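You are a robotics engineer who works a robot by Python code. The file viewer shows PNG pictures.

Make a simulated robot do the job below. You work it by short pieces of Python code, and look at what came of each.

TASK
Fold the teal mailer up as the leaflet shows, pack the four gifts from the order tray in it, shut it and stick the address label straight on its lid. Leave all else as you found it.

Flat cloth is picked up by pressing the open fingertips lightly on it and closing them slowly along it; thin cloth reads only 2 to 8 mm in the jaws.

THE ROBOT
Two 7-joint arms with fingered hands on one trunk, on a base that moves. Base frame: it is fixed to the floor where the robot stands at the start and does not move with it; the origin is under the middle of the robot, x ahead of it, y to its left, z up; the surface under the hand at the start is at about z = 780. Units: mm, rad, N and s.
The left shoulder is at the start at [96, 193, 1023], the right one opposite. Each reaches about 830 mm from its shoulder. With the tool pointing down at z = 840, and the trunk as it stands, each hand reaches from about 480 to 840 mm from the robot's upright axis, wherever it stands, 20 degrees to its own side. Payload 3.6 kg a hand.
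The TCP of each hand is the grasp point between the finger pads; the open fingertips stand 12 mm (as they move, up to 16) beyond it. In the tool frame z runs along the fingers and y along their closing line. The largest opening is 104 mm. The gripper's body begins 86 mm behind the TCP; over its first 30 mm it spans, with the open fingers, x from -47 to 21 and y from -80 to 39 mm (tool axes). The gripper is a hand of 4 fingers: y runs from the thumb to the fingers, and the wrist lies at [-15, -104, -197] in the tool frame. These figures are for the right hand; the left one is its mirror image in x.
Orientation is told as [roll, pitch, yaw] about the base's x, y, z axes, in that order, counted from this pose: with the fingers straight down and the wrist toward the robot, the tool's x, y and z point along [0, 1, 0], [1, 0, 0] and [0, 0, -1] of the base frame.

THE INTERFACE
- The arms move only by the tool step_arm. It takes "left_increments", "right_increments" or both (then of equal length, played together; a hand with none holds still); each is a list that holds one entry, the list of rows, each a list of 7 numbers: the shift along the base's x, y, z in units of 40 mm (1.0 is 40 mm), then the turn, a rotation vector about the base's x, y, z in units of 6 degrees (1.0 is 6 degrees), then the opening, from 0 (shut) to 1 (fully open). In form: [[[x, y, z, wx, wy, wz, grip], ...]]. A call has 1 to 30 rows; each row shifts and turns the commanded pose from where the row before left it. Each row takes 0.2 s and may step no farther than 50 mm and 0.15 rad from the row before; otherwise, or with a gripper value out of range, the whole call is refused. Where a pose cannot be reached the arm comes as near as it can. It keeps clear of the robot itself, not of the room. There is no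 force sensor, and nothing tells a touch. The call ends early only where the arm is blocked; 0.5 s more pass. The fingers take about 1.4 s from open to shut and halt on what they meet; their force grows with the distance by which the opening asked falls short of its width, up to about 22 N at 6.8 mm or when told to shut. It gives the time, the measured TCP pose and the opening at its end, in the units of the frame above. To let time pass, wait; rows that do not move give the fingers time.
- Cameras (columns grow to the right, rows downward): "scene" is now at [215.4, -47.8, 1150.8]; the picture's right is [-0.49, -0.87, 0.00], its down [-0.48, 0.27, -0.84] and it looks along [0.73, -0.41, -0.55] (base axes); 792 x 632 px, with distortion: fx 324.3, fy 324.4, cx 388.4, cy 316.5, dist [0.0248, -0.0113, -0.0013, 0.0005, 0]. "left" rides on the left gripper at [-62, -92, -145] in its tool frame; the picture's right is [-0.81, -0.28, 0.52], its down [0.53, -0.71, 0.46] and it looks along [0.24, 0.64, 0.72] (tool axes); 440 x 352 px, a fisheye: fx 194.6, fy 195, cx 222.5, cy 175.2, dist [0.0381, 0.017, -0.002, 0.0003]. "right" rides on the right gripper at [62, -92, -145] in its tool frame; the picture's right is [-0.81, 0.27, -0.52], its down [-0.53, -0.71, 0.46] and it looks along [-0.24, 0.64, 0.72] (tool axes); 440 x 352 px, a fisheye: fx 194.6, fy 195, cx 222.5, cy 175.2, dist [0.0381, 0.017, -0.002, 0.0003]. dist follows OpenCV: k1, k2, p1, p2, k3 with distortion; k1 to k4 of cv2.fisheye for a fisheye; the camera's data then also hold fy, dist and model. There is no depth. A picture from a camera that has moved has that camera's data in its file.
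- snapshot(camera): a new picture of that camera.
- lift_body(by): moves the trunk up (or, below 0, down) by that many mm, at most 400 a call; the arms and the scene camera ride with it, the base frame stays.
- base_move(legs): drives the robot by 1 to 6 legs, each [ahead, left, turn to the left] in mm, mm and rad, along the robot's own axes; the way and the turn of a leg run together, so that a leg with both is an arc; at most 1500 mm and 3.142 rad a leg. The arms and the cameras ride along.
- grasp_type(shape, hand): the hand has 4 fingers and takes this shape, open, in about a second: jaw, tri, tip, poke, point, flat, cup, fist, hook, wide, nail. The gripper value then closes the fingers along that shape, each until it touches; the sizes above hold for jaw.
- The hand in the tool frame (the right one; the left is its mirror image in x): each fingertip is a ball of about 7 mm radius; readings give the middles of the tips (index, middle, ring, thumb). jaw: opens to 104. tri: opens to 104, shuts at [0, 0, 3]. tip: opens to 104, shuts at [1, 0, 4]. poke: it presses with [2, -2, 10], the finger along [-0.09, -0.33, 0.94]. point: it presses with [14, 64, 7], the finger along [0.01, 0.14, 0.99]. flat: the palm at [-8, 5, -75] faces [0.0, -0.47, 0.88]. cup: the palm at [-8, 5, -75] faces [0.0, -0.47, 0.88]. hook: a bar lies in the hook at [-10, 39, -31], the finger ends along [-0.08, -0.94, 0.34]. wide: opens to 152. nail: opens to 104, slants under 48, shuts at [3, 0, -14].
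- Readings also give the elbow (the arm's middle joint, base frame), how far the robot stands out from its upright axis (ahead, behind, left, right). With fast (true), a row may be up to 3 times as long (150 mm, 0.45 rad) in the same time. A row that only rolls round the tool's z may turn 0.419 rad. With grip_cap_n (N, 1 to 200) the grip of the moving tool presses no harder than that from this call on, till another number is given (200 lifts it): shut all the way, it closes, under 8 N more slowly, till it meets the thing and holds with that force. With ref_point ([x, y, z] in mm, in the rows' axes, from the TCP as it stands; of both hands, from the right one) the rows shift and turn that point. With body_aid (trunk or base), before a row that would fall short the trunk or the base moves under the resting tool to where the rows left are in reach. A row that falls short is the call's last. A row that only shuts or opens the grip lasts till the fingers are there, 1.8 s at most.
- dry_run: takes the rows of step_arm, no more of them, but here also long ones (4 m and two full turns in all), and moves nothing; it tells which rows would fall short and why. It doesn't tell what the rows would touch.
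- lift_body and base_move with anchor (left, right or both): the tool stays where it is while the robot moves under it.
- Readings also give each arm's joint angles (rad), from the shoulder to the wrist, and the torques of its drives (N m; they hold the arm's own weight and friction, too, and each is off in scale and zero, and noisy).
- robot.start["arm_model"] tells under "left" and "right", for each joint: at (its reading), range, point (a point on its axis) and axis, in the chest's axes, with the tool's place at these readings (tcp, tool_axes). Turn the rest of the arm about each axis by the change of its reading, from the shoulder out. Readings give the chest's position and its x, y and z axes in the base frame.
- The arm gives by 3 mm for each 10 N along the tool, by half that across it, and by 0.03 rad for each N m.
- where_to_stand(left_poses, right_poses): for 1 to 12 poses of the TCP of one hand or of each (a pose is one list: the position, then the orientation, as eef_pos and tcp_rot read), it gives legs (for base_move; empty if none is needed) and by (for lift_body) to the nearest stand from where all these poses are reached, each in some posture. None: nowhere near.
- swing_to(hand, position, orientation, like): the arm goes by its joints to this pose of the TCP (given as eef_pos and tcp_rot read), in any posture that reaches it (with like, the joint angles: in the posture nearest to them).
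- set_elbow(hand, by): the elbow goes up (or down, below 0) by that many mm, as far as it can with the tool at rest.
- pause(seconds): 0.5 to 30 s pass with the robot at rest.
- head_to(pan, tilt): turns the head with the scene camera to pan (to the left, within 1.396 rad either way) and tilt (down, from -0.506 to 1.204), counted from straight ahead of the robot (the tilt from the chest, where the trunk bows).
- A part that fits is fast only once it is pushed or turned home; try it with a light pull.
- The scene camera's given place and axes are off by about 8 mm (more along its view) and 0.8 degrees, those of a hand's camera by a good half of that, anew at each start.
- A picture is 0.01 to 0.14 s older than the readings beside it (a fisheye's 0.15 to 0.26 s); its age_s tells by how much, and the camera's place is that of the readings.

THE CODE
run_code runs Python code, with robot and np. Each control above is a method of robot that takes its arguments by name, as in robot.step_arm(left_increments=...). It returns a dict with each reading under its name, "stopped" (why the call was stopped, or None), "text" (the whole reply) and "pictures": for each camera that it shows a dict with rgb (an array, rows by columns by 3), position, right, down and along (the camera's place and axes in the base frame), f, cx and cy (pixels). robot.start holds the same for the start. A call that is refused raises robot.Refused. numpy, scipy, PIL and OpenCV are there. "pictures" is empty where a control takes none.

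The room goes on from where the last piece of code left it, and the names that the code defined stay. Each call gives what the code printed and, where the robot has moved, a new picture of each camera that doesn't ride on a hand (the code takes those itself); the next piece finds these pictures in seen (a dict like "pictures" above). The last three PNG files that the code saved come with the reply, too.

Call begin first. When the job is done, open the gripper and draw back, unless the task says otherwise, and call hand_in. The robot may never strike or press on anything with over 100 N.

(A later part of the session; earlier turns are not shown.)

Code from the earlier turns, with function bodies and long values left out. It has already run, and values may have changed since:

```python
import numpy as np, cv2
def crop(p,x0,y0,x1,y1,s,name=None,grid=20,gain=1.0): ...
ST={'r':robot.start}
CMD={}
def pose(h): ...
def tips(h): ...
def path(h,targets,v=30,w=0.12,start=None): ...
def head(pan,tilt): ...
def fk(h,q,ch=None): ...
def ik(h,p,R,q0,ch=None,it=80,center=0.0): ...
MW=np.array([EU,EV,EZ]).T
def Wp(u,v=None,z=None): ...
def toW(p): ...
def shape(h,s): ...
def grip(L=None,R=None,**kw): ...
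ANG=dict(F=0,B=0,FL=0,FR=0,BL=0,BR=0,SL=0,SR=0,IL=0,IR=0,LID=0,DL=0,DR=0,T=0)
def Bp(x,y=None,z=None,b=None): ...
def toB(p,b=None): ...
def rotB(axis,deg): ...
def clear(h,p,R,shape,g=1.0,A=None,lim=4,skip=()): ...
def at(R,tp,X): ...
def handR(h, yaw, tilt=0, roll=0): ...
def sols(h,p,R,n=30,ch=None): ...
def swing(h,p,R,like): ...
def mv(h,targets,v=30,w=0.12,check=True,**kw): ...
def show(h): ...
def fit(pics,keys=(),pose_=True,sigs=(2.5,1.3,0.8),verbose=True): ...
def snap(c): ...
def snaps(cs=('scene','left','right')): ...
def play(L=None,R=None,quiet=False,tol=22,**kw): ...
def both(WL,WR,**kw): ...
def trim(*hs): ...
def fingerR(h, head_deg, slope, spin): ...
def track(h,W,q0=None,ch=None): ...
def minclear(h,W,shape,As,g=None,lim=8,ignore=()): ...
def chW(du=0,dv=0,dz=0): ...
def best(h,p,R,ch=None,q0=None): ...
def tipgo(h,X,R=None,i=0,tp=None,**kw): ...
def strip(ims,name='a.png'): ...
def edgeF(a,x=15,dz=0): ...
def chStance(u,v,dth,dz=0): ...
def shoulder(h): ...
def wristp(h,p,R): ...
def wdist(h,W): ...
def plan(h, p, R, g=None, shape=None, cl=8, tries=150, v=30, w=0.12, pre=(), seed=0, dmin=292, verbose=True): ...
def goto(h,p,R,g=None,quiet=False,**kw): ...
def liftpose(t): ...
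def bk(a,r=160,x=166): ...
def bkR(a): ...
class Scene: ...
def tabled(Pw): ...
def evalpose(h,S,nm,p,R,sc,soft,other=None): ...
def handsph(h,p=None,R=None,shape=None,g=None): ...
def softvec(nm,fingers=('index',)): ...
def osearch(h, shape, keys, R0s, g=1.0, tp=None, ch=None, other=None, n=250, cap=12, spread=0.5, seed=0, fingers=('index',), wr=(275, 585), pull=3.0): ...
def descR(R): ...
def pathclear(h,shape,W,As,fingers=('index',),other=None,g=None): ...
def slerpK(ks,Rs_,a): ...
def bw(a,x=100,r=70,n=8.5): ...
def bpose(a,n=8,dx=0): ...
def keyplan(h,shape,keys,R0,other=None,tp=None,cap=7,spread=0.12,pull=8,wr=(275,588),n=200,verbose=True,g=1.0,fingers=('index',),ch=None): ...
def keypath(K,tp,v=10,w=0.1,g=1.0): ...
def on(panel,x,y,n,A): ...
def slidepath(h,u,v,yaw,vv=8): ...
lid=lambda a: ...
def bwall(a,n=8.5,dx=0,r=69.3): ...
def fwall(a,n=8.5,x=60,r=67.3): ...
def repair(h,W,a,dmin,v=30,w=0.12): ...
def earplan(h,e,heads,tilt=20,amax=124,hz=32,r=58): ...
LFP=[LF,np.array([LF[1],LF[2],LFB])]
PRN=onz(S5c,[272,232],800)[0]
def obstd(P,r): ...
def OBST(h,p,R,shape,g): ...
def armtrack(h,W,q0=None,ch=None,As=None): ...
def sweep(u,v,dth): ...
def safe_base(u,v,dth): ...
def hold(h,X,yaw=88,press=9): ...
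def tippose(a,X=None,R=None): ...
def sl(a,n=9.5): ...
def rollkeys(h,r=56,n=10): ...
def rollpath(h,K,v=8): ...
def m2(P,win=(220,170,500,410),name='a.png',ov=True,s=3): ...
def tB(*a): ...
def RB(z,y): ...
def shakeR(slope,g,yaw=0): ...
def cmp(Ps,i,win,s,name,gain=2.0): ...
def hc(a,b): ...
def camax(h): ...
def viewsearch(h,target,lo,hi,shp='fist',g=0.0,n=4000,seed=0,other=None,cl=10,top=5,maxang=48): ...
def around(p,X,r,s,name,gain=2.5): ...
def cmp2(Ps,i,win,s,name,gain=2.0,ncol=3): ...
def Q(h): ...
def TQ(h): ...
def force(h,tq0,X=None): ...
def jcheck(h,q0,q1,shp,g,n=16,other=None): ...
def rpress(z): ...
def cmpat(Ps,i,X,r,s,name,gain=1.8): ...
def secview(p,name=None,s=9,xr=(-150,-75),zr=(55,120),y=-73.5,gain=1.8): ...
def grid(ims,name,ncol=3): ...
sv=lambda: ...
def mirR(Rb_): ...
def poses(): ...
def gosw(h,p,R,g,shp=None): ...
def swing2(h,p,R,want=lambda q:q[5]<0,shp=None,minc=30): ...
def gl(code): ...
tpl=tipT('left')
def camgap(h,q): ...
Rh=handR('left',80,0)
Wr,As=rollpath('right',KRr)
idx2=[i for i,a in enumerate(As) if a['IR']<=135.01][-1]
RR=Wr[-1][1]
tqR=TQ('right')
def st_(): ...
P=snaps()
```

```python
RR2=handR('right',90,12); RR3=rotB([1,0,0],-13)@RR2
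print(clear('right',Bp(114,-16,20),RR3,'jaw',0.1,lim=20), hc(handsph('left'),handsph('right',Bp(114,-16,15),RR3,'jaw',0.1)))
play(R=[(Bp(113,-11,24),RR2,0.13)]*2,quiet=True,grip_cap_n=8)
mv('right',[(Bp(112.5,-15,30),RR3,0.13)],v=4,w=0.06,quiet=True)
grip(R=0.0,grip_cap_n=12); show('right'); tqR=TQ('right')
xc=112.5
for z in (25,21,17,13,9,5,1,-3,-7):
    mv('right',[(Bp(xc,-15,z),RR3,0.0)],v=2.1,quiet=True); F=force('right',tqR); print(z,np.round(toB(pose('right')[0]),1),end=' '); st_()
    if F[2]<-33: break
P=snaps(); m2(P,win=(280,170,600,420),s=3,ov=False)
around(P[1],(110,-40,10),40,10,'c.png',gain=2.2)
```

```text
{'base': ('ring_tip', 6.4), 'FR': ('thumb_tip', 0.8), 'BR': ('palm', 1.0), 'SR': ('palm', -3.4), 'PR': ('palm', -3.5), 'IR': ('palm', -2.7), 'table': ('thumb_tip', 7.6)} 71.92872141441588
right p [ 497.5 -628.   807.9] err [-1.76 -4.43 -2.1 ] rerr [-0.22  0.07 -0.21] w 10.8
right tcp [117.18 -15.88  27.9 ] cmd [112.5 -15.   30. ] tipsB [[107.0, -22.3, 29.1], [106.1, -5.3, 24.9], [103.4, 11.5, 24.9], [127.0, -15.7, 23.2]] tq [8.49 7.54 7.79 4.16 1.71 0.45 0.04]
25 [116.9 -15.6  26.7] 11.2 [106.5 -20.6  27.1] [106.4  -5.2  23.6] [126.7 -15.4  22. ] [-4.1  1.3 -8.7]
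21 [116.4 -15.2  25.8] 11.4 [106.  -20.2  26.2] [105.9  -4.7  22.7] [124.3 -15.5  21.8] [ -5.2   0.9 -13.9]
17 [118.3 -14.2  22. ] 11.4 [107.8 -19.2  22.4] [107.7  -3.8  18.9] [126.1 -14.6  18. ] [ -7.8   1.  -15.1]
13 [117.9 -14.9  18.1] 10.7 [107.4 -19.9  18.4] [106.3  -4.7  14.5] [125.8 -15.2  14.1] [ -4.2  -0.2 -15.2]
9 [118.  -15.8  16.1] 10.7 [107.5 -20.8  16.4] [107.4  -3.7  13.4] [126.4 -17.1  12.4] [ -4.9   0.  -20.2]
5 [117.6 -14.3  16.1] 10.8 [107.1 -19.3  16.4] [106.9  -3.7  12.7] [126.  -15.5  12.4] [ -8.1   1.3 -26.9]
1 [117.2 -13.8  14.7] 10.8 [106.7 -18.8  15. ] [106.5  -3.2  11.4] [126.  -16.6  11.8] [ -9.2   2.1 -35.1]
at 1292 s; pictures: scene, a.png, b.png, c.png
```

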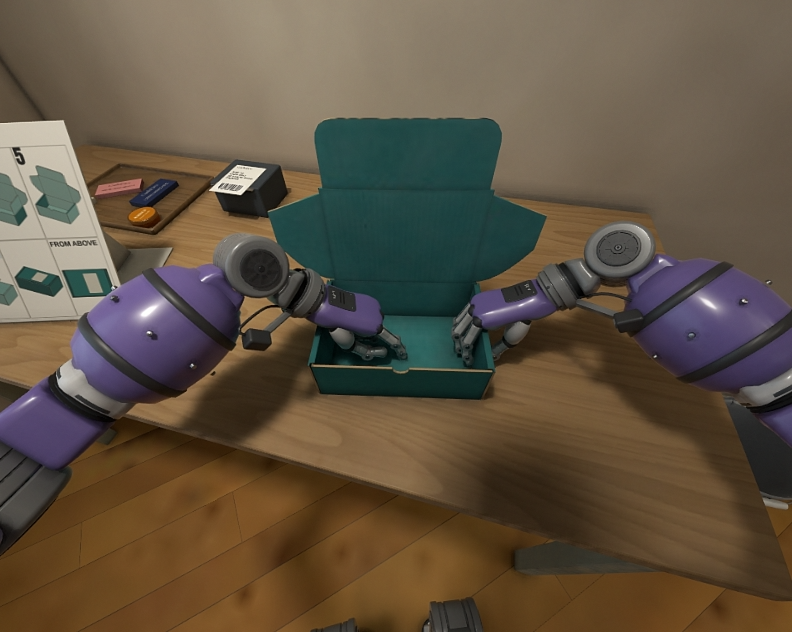

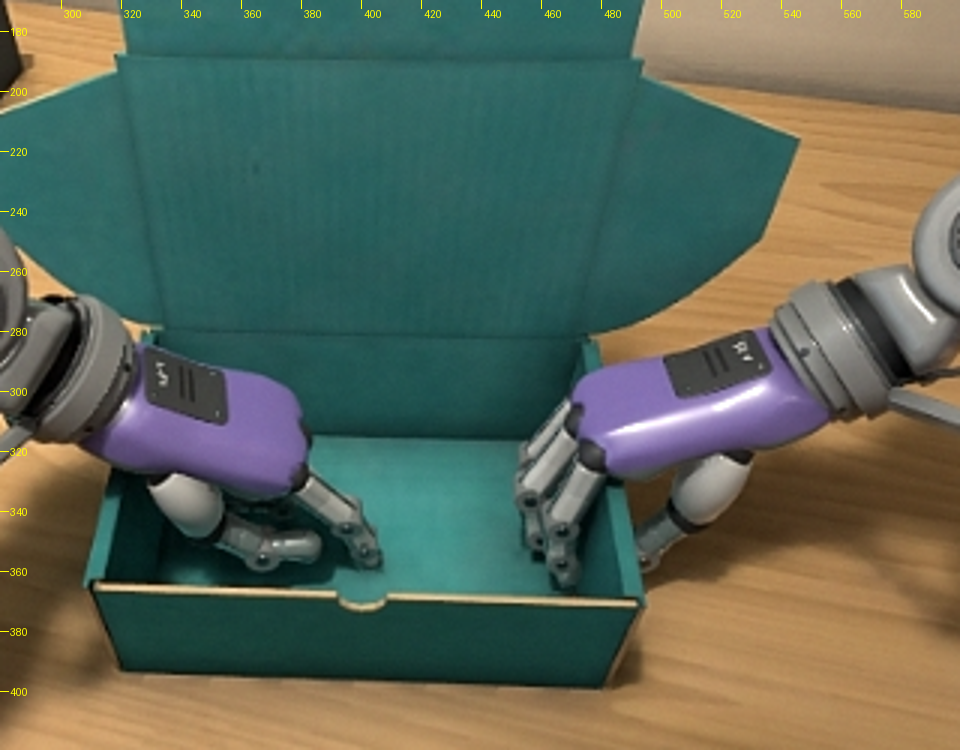

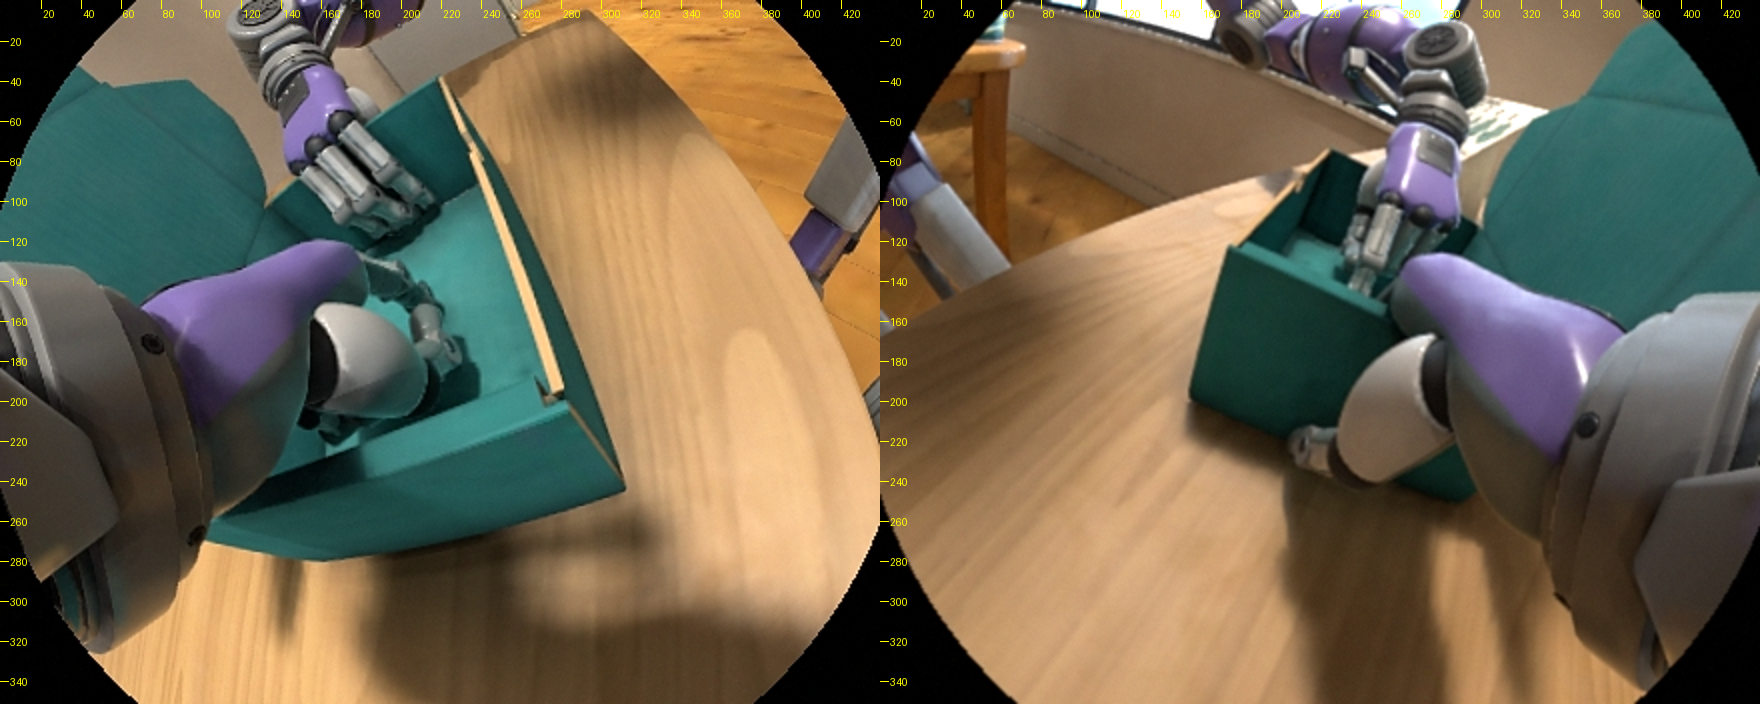

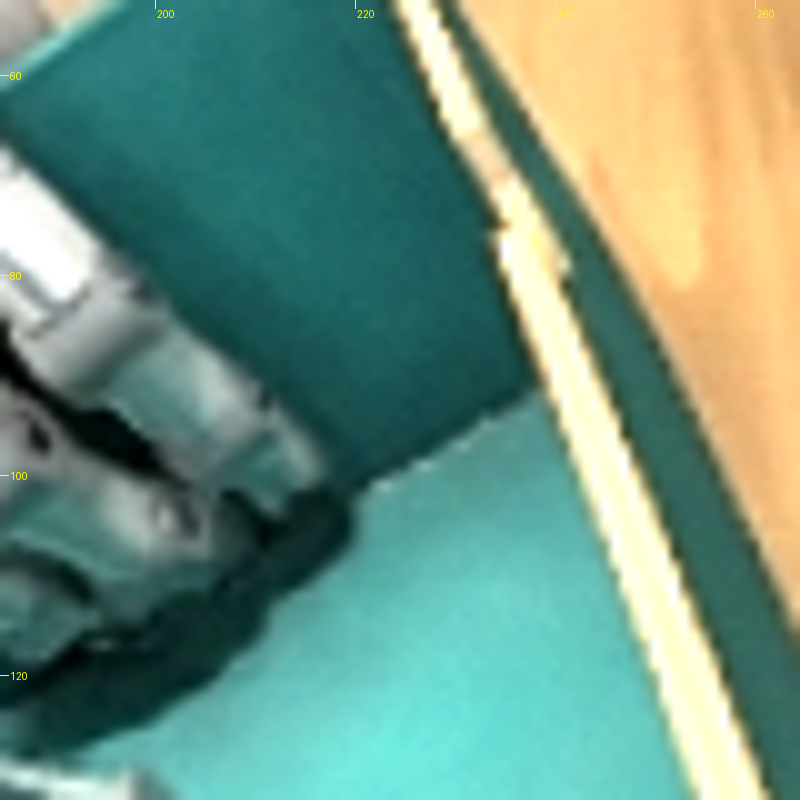

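```python
robot.pause(seconds=30); robot.pause(seconds=30)
Pa=snaps()
play(R=[(Bp(xc,-15,1),RR3,g) for g in (0.1,0.15,0.2,0.2)],quiet=True); st_()
mv('right',[(Bp(xc,-15,14),RR3,0.2),(Bp(xc,-15,24),RR3,0.2)],v=3,quiet=True); st_()
play(R=[(Bp(xc,-15,27),RR3,g) for g in (0.26,0.33,0.4,0.4)],quiet=True); st_()
robot.pause(seconds=2)
P=snaps()
cmpat([Pa,P],1,(110,-30,10),40,9,'c.png',gain=2.2)
m2(P,win=(280,170,600,420),s=3,ov=False)
```

```text
20.3 [ 99.  -19.1  14. ] [98.7 -1.7 11.8] [127.8 -16.    8.6] [ -3.5  -1.8 -31.3]
19.1 [ 96.1 -21.7  23.7] [96.7 -5.6 18.7] [130.9 -19.1  17.2] [ 3.1  1.8 -1.8]
39.1 [ 87.8 -22.6  28.4] [87.3 -5.6 25.1] [143.5 -19.2  17.6] [ 4.2  1.3 -1.3]
at 1359 s; pictures: scene, c.png, a.png, b.png
```

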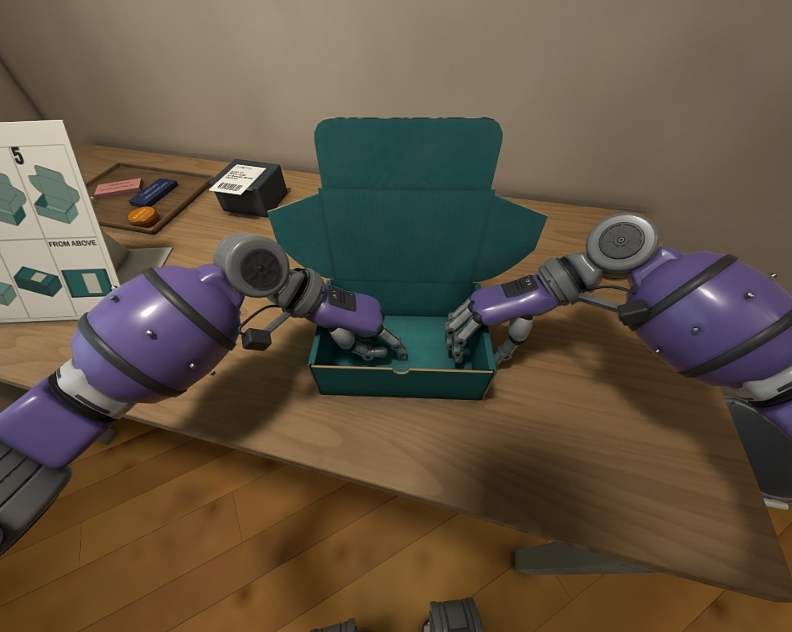

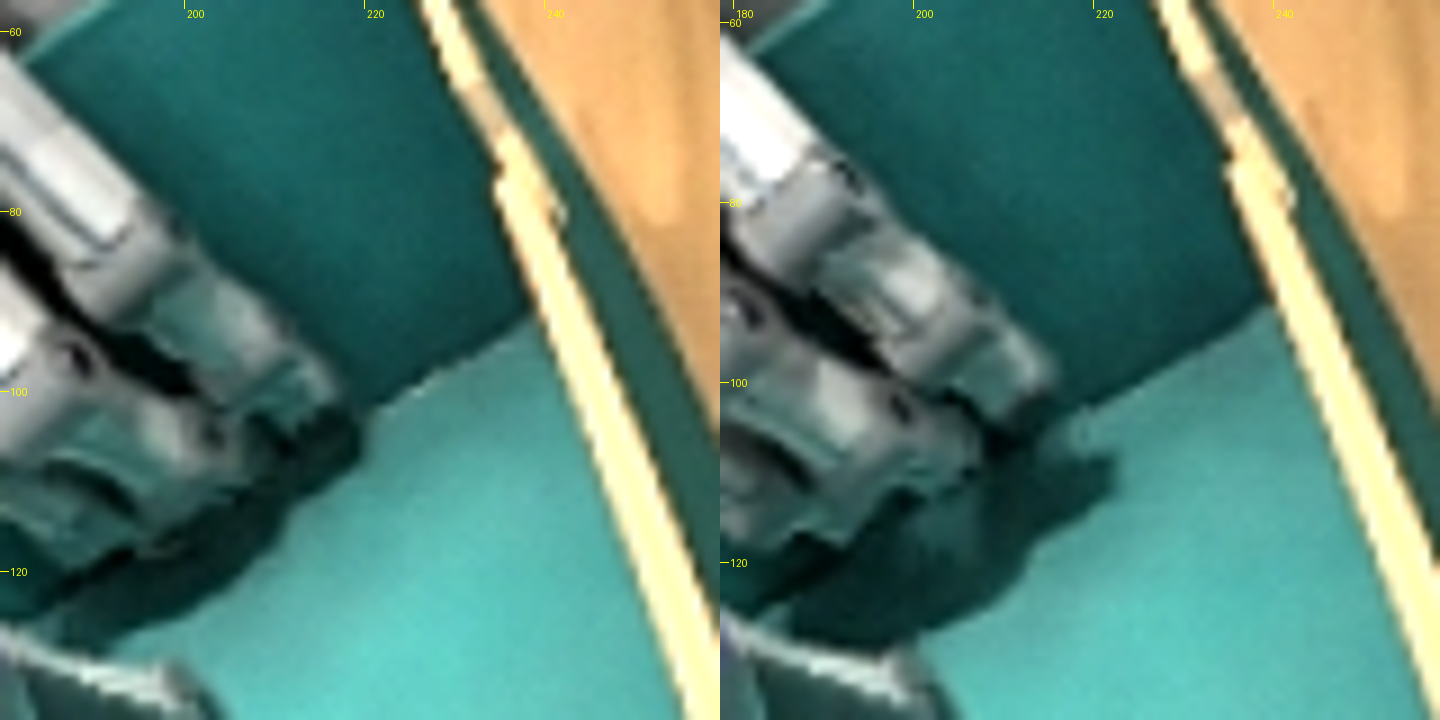

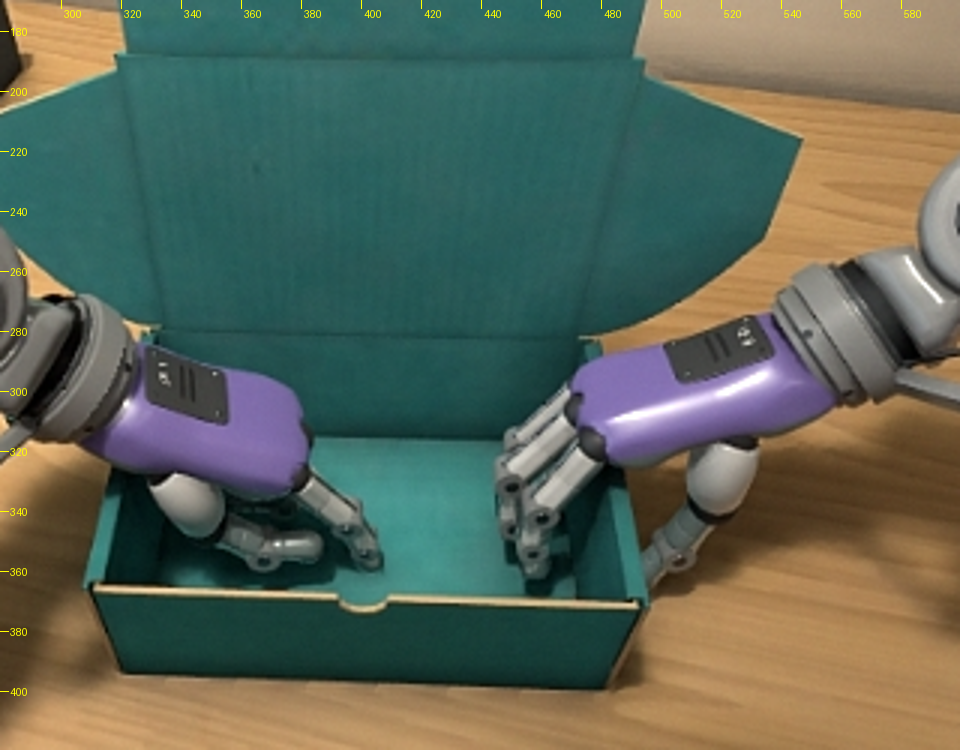

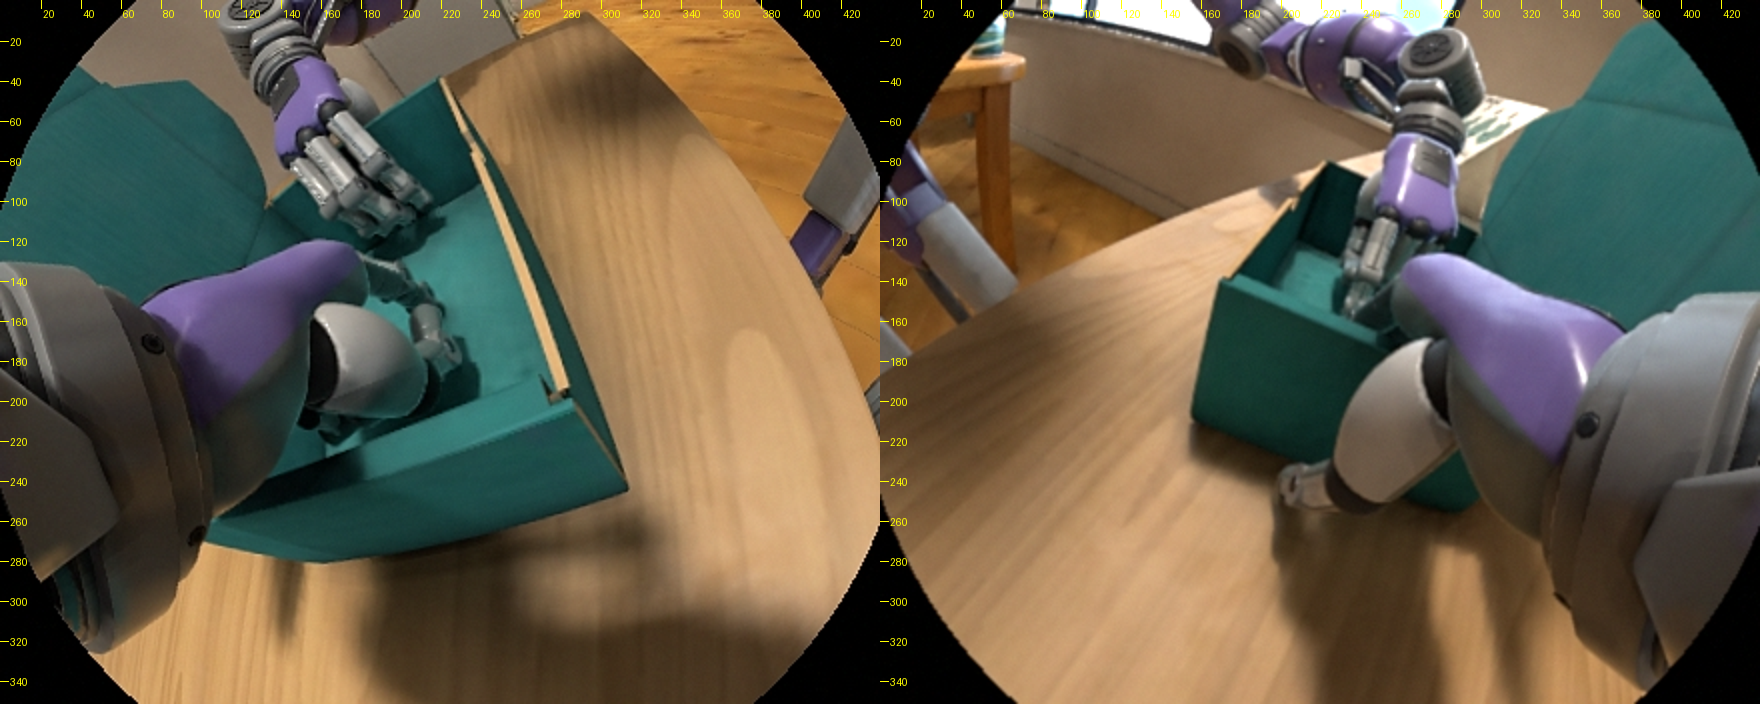

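```python
mv('right',[(Bp(115,-15,60),RR3,0.4),(Bp(115,-15,118),RR3,0.4)],v=10,quiet=True)
mv('right',[(Bp(190,-50,170),RR2,0.6)],v=20,quiet=True)
mv('left',[(at(Rh,tpl,Bp(5,-10,14)),Rh)],v=5,quiet=True)
mv('left',[(at(Rh,tpl,Bp(0,-15,135)),Rh),(at(Rh,tpl,Bp(-120,-60,170)),Rh)],v=20,quiet=True)
ANG.update(SR=89,IR=179,SL=89,IL=179)
P=snaps(); fit(P,keys=('F','B','LID','SR','SL')); m2(P,win=(280,170,600,420),s=3)
crop(P[0],295,270,515,410,5,'c.png',gain=1.9)
```

```text
BOX {'u': 74.3, 'v': 545.6, 'yaw': 1.4} {'F': 87.8, 'B': 89.5, 'LID': -3.0, 'SR': 90.0, 'SL': 89.4} score 583
at 1368 s; pictures: scene, a.png, b.png, c.png
```

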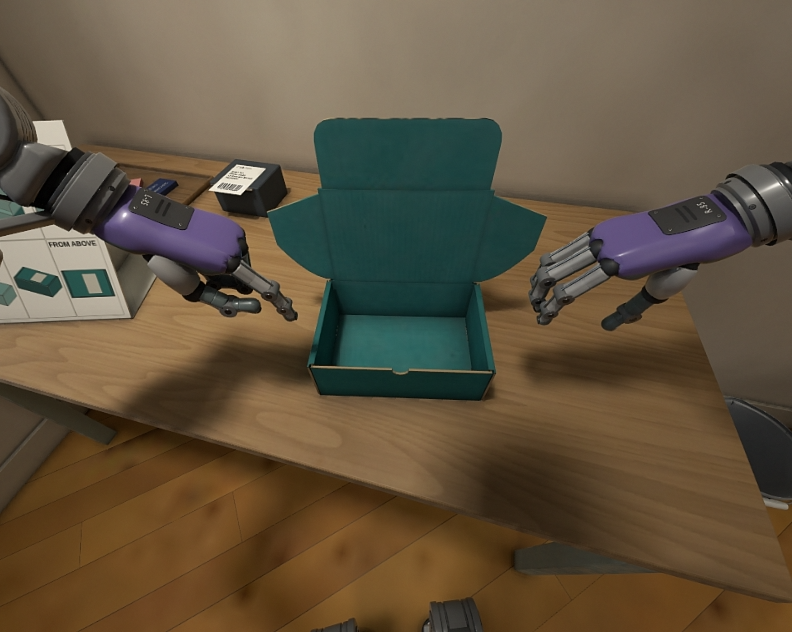

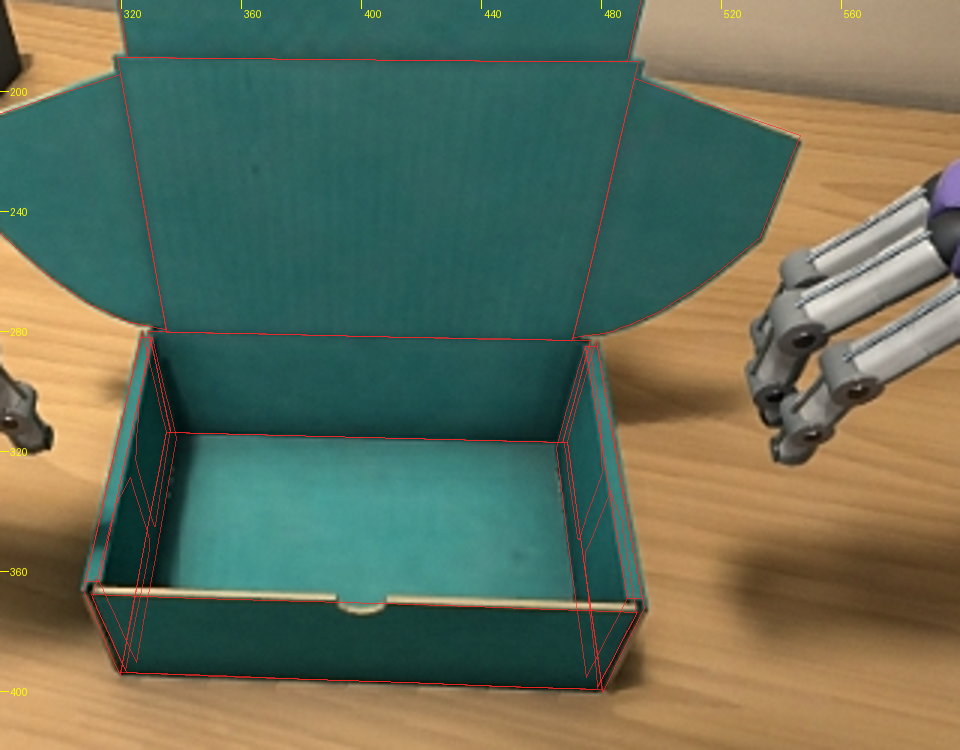

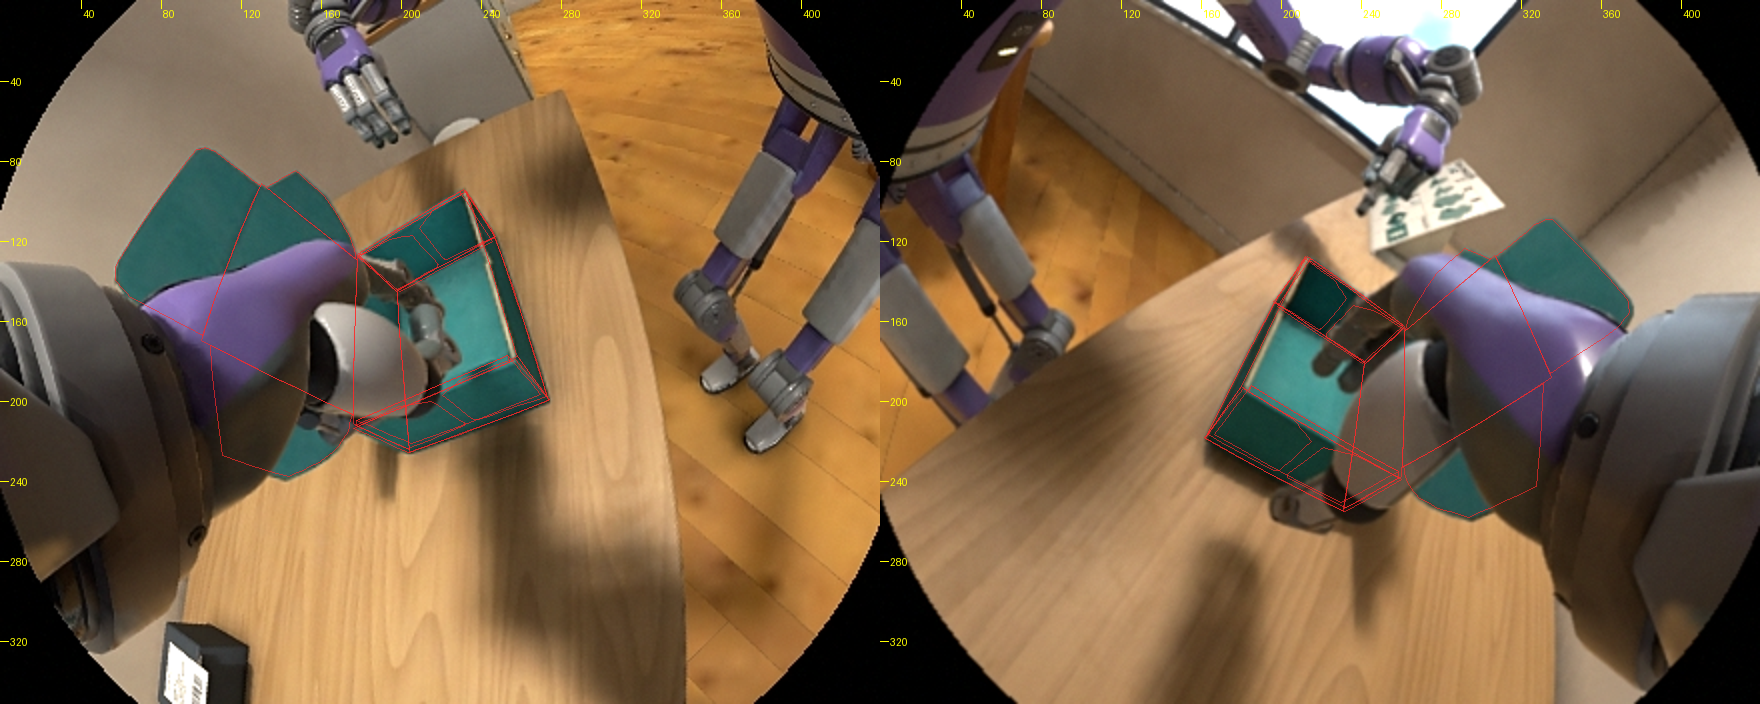

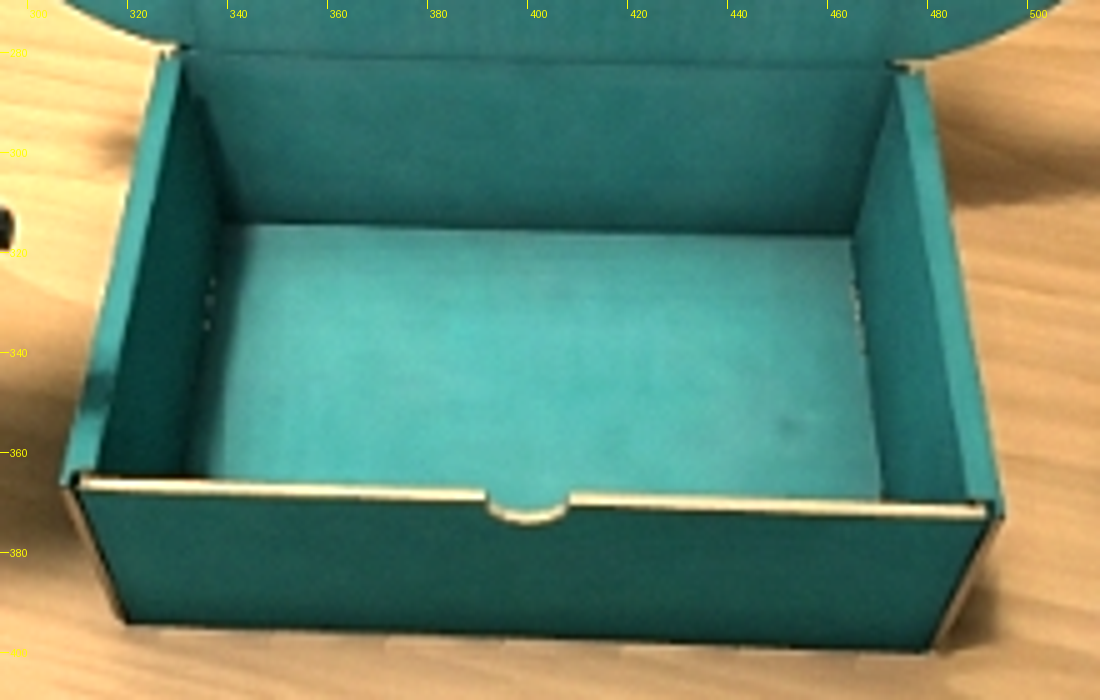

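```python
import inspect
head(0.45,0.55)
p=snap('scene'); print(p['position'], toW(p['position']))
from PIL import Image
Image.fromarray(p['rgb']).resize((1584,1264),Image.LANCZOS).save('a.png')
print(ST['r'].keys())
```

```text
[ 265.7  -403.09 1263.72] [ 20.36 258.24 483.72]
dict_keys(['stopped', 'text', 'clock', 'left_eef_pos', 'left_tcp_rot', 'left_width', 'left_shape', 'left_fingertips', 'left_joint angles', 'left_joint torques', 'left_elbow', 'right_eef_pos', 'right_tcp_rot', 'right_width', 'right_shape', 'right_fingertips', 'right_joint angles', 'right_joint torques', 'right_elbow', 'trunk travel left (down, up)', 'robot x, y, heading', 'stands out', 'chest position', 'chest axes', 'head pan, tilt', 'pictures'])
at 1369 s; pictures: scene, a.png
```

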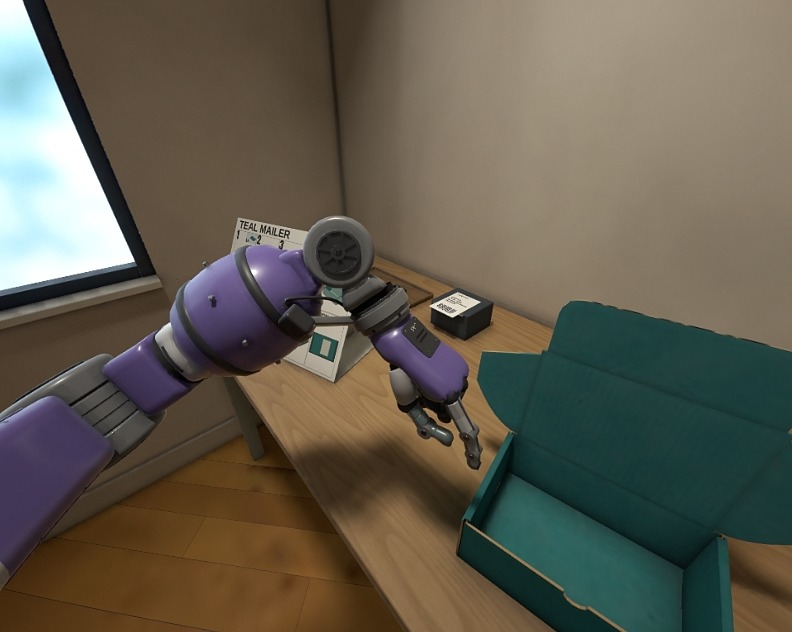

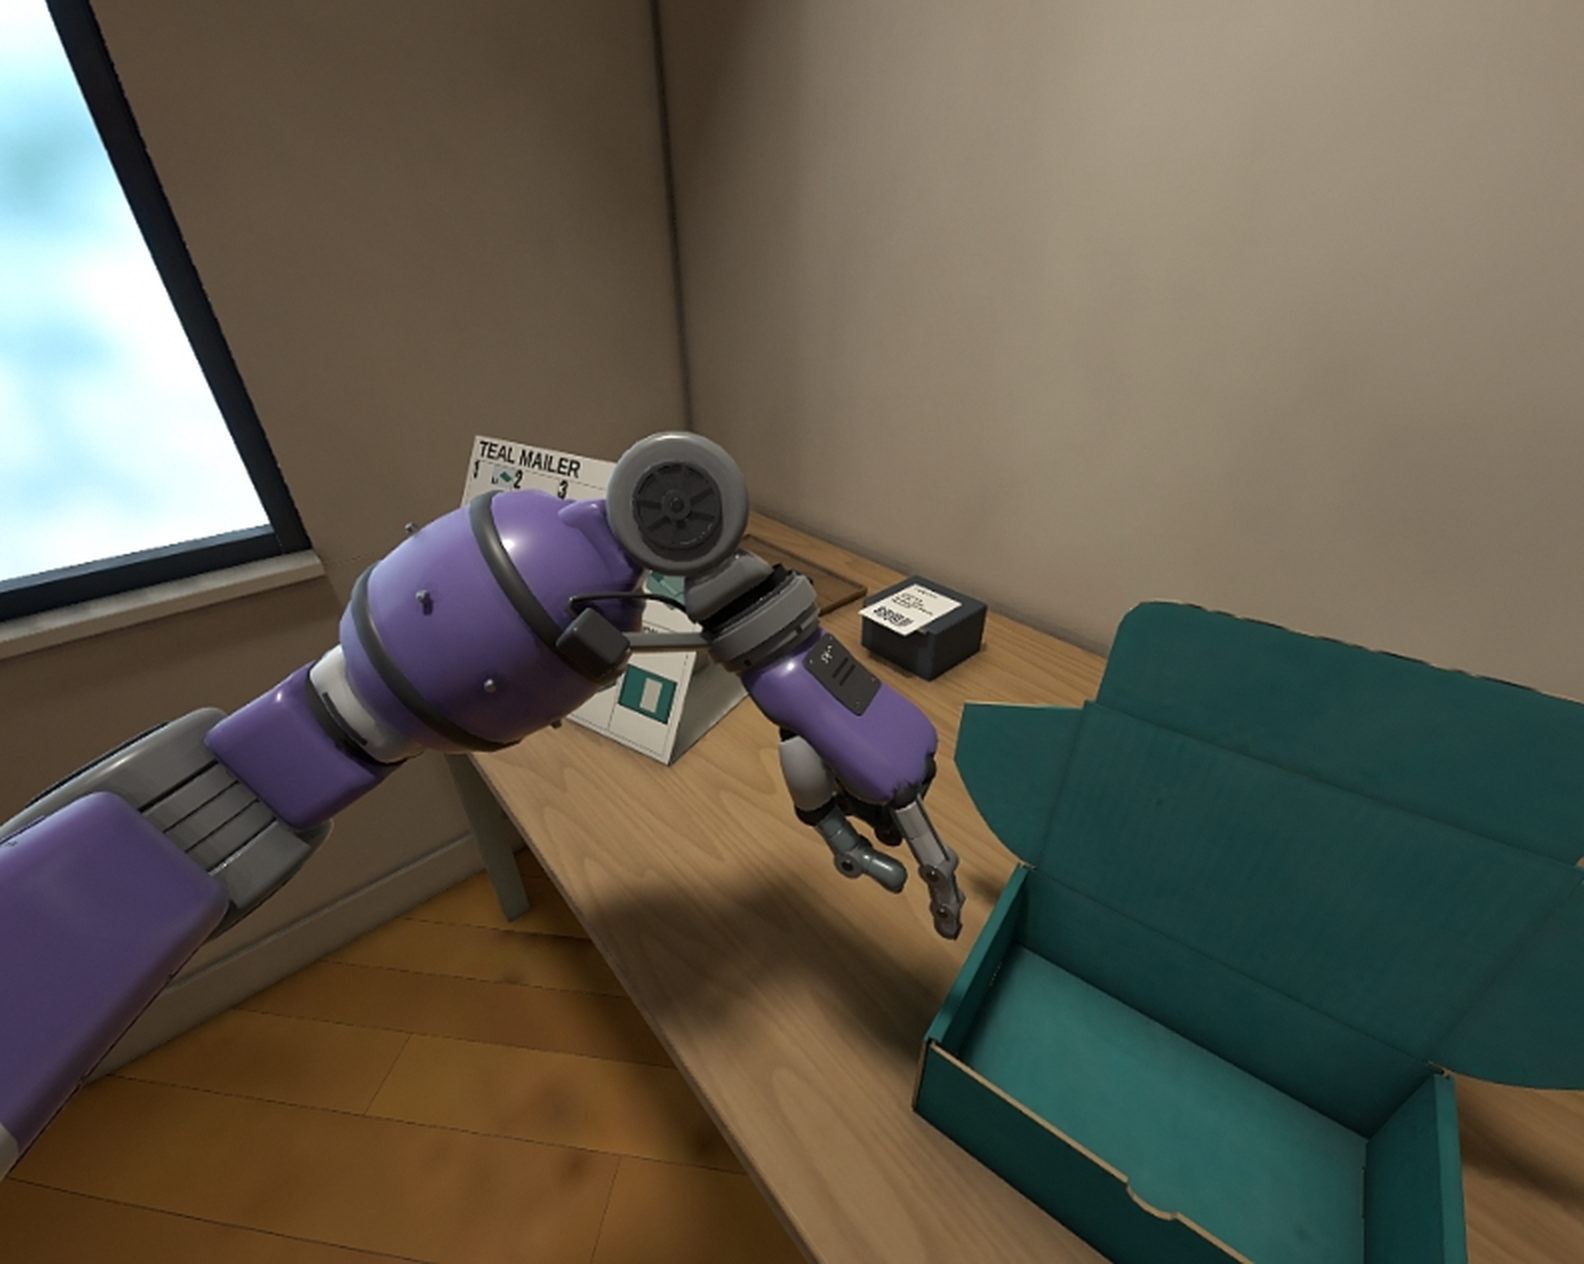

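```python
r=ST['r']
print(r['chest position'], r['chest axes'], r['trunk travel left (down, up)'], r['stands out'], r['robot x, y, heading'])
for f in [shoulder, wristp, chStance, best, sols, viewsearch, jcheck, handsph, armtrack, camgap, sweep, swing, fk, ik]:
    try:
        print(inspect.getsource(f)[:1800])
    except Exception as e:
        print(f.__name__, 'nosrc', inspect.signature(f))
print(LFP, PRN, toW(PRN))
```

```text
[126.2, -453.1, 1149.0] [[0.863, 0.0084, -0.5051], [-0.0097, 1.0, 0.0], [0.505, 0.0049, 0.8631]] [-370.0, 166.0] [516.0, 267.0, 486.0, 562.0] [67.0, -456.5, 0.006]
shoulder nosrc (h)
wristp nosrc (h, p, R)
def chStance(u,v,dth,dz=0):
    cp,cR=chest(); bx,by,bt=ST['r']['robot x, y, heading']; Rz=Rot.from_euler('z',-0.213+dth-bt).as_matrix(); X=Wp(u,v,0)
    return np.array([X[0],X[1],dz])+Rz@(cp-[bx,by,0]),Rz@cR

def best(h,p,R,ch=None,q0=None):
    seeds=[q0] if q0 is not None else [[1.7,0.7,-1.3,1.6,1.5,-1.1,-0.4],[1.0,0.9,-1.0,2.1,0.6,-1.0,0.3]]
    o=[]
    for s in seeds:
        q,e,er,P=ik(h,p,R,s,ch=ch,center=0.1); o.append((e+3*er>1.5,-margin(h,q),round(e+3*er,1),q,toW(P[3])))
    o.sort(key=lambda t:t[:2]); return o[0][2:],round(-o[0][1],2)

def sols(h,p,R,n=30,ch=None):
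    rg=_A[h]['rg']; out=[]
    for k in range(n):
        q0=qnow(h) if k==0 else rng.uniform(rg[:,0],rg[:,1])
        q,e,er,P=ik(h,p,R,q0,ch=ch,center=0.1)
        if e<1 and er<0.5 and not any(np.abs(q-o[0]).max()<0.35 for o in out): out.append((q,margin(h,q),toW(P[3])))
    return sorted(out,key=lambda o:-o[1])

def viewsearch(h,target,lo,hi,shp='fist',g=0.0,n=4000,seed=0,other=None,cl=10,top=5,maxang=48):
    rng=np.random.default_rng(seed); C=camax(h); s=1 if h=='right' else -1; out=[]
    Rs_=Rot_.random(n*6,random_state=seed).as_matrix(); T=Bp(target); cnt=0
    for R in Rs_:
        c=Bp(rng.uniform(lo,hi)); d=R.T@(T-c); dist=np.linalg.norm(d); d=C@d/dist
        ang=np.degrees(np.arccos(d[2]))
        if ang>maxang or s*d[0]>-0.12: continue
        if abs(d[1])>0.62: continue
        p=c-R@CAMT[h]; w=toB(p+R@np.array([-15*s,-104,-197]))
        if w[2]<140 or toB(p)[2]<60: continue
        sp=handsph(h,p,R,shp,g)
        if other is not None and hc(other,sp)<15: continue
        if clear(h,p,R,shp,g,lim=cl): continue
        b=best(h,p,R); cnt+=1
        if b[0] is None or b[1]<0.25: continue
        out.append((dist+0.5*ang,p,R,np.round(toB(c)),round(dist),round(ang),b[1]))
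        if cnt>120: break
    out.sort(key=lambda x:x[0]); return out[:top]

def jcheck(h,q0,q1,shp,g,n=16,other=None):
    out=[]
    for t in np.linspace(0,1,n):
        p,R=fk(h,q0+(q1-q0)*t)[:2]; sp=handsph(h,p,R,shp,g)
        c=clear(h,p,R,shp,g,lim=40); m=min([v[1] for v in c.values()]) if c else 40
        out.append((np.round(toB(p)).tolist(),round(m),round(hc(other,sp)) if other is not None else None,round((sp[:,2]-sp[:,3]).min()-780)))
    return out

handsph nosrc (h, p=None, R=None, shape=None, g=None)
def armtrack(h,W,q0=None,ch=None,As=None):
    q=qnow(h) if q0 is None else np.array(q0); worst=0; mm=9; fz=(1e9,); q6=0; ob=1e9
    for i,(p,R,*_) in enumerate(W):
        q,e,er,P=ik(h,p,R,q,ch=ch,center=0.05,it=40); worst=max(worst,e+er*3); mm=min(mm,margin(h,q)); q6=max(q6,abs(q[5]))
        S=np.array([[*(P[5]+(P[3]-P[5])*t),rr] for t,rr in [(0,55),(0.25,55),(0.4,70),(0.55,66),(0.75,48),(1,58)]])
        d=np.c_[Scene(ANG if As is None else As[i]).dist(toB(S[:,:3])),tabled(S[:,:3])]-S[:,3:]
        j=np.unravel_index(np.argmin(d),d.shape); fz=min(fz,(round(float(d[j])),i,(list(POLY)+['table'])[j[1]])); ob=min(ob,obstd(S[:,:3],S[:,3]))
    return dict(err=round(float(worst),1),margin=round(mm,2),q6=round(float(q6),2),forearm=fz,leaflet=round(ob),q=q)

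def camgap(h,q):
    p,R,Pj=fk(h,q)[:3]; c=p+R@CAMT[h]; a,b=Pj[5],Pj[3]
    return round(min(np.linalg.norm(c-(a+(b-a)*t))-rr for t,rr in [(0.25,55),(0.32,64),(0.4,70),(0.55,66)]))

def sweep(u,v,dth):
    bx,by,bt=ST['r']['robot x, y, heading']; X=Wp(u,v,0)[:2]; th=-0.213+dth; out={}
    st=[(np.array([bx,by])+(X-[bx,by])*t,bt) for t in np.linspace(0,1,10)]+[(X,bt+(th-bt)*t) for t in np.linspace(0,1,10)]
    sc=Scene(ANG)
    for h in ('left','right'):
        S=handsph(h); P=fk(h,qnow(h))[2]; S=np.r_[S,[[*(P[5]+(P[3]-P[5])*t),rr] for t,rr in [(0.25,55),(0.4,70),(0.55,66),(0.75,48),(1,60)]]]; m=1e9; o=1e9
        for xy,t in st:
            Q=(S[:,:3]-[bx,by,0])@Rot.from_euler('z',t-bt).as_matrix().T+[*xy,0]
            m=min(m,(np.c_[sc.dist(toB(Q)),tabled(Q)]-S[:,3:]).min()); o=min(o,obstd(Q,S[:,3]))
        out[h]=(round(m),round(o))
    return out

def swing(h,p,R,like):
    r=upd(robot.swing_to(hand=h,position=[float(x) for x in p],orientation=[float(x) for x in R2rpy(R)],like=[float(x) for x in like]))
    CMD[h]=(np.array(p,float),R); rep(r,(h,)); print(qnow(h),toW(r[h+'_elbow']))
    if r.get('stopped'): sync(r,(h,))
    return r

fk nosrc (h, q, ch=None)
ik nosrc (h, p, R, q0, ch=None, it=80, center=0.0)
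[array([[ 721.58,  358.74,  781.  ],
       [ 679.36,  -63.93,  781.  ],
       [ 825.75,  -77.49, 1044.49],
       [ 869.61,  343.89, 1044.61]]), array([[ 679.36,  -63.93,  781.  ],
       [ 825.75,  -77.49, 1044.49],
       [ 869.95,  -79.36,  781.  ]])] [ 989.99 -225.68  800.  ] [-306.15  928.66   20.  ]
at 1369 s; pictures: none, as the robot has not moved
```

```python
print(toW(shoulder('left')), toW(shoulder('right')))
print(MW().T@handR('left',80,0) if callable(MW) else MW.T@handR('left',80,0))
for tgt,yaw,tilt in [((-250,740,260),-35,0),((-230,720,260),-45,0),((-230,720,260),-45,15)]:
    p=Wp(*tgt); R=handR('left',yaw,tilt)
    print(tgt,yaw,tilt,best('left',p,R), toW(wristp('left',p,R)), np.linalg.norm(wristp('left',p,R)-shoulder('left')))
print(Q('left'))
```

```text
[-92.94 106.76 358.9 ] [282.77 191.84 358.9 ]
[[-0.2   0.98  0.  ]
 [ 0.98  0.2   0.  ]
 [ 0.    0.   -1.  ]]
(-250, 740, 260) -35 0 ((np.float64(0.0), array([ 2.15,  0.42, -1.29,  0.96,  0.92, -1.45,  0.9 ]), array([-256.38,  373.04,  382.74])), 0.56) [-200.38  647.38  457.  ] 559.8534954444701
(-230, 720, 260) -45 0 ((np.float64(0.0), array([ 2.17,  0.42, -1.33,  1.08,  0.89, -1.59,  1.16]), array([-257.03,  372.43,  384.96])), 0.41) [-165.05  637.4   457.  ] 544.4296137946955
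(-230, 720, 260) -45 15 ((np.float64(0.0), array([ 2.05,  0.48, -1.28,  1.36,  0.57, -1.63,  1.3 ]), array([-273.72,  362.65,  353.98])), 0.37) [-130.71  604.67  423.37] 503.487184455969
[ 1.46  0.81 -0.69  1.93  1.69 -1.55 -0.65]
at 1369 s; pictures: none, as the robot has not moved
```

```python
p0,R0l=CMD['left']
mv('left',[(p0+[0,0,60]+Wp(-40,0,0)-Wp(0,0,0),R0l)],v=35)
shape('left','jaw')
p=Wp(-230,720,280); R=handR('left',-40,0)
W=path('left',[(Wp(-170,560,280),handR('left',20,0)),(p,R)],35,0.14)
print(armtrack('left',W))
print([round(obstd(handsph('left',w[0],w[1],'jaw',1)[:,:3],handsph('left',w[0],w[1],'jaw',1)[:,3])) for w in W])
print([clear('left',w[0],w[1],'jaw',1,lim=25) for w in W])
```

```text
left p [ 524.  -284.8 1008.7] err [ 1.57 -1.09 -0.4 ] rerr [-0.18 -0.23  0.21] w 96.1
{'err': 0.0, 'margin': 0.44, 'q6': 1.57, 'forearm': (171, 15, 'T'), 'leaflet': 278, 'q': array([ 2.23,  0.44, -1.39,  1.09,  0.98, -1.55,  1.08])}
[284, 286, 288, 290, 288, 275, 264, 252, 232, 212, 194, 176, 160, 145, 132, 121]
[{}, {}, {}, {}, {}, {}, {}, {}, {}, {}, {}, {}, {}, {}, {}, {}]
at 1371 s; pictures: scene
```

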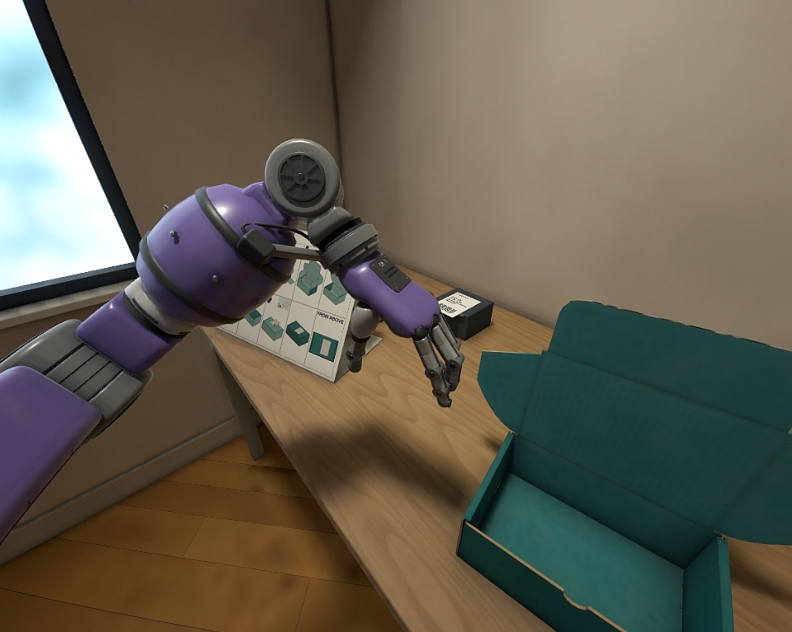

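```python
mv('left',[(Wp(-170,560,280),handR('left',20,0),1),(p,R,1)],v=35,w=0.14)
robot.pause(seconds=0.5)
P1=snaps()
Image.fromarray(P1[1]['rgb']).resize((1320,1056),Image.LANCZOS).save('a.png')
print(toW(P1[1]['position']))
```

```text
left p [ 770.3 -255.7 1060.6] err [0.35 0.3  0.6 ] rerr [-0.01  0.13  0.16] w 101.2
[-119.15  689.1   426.9 ]
at 1375 s; pictures: scene, a.png
```

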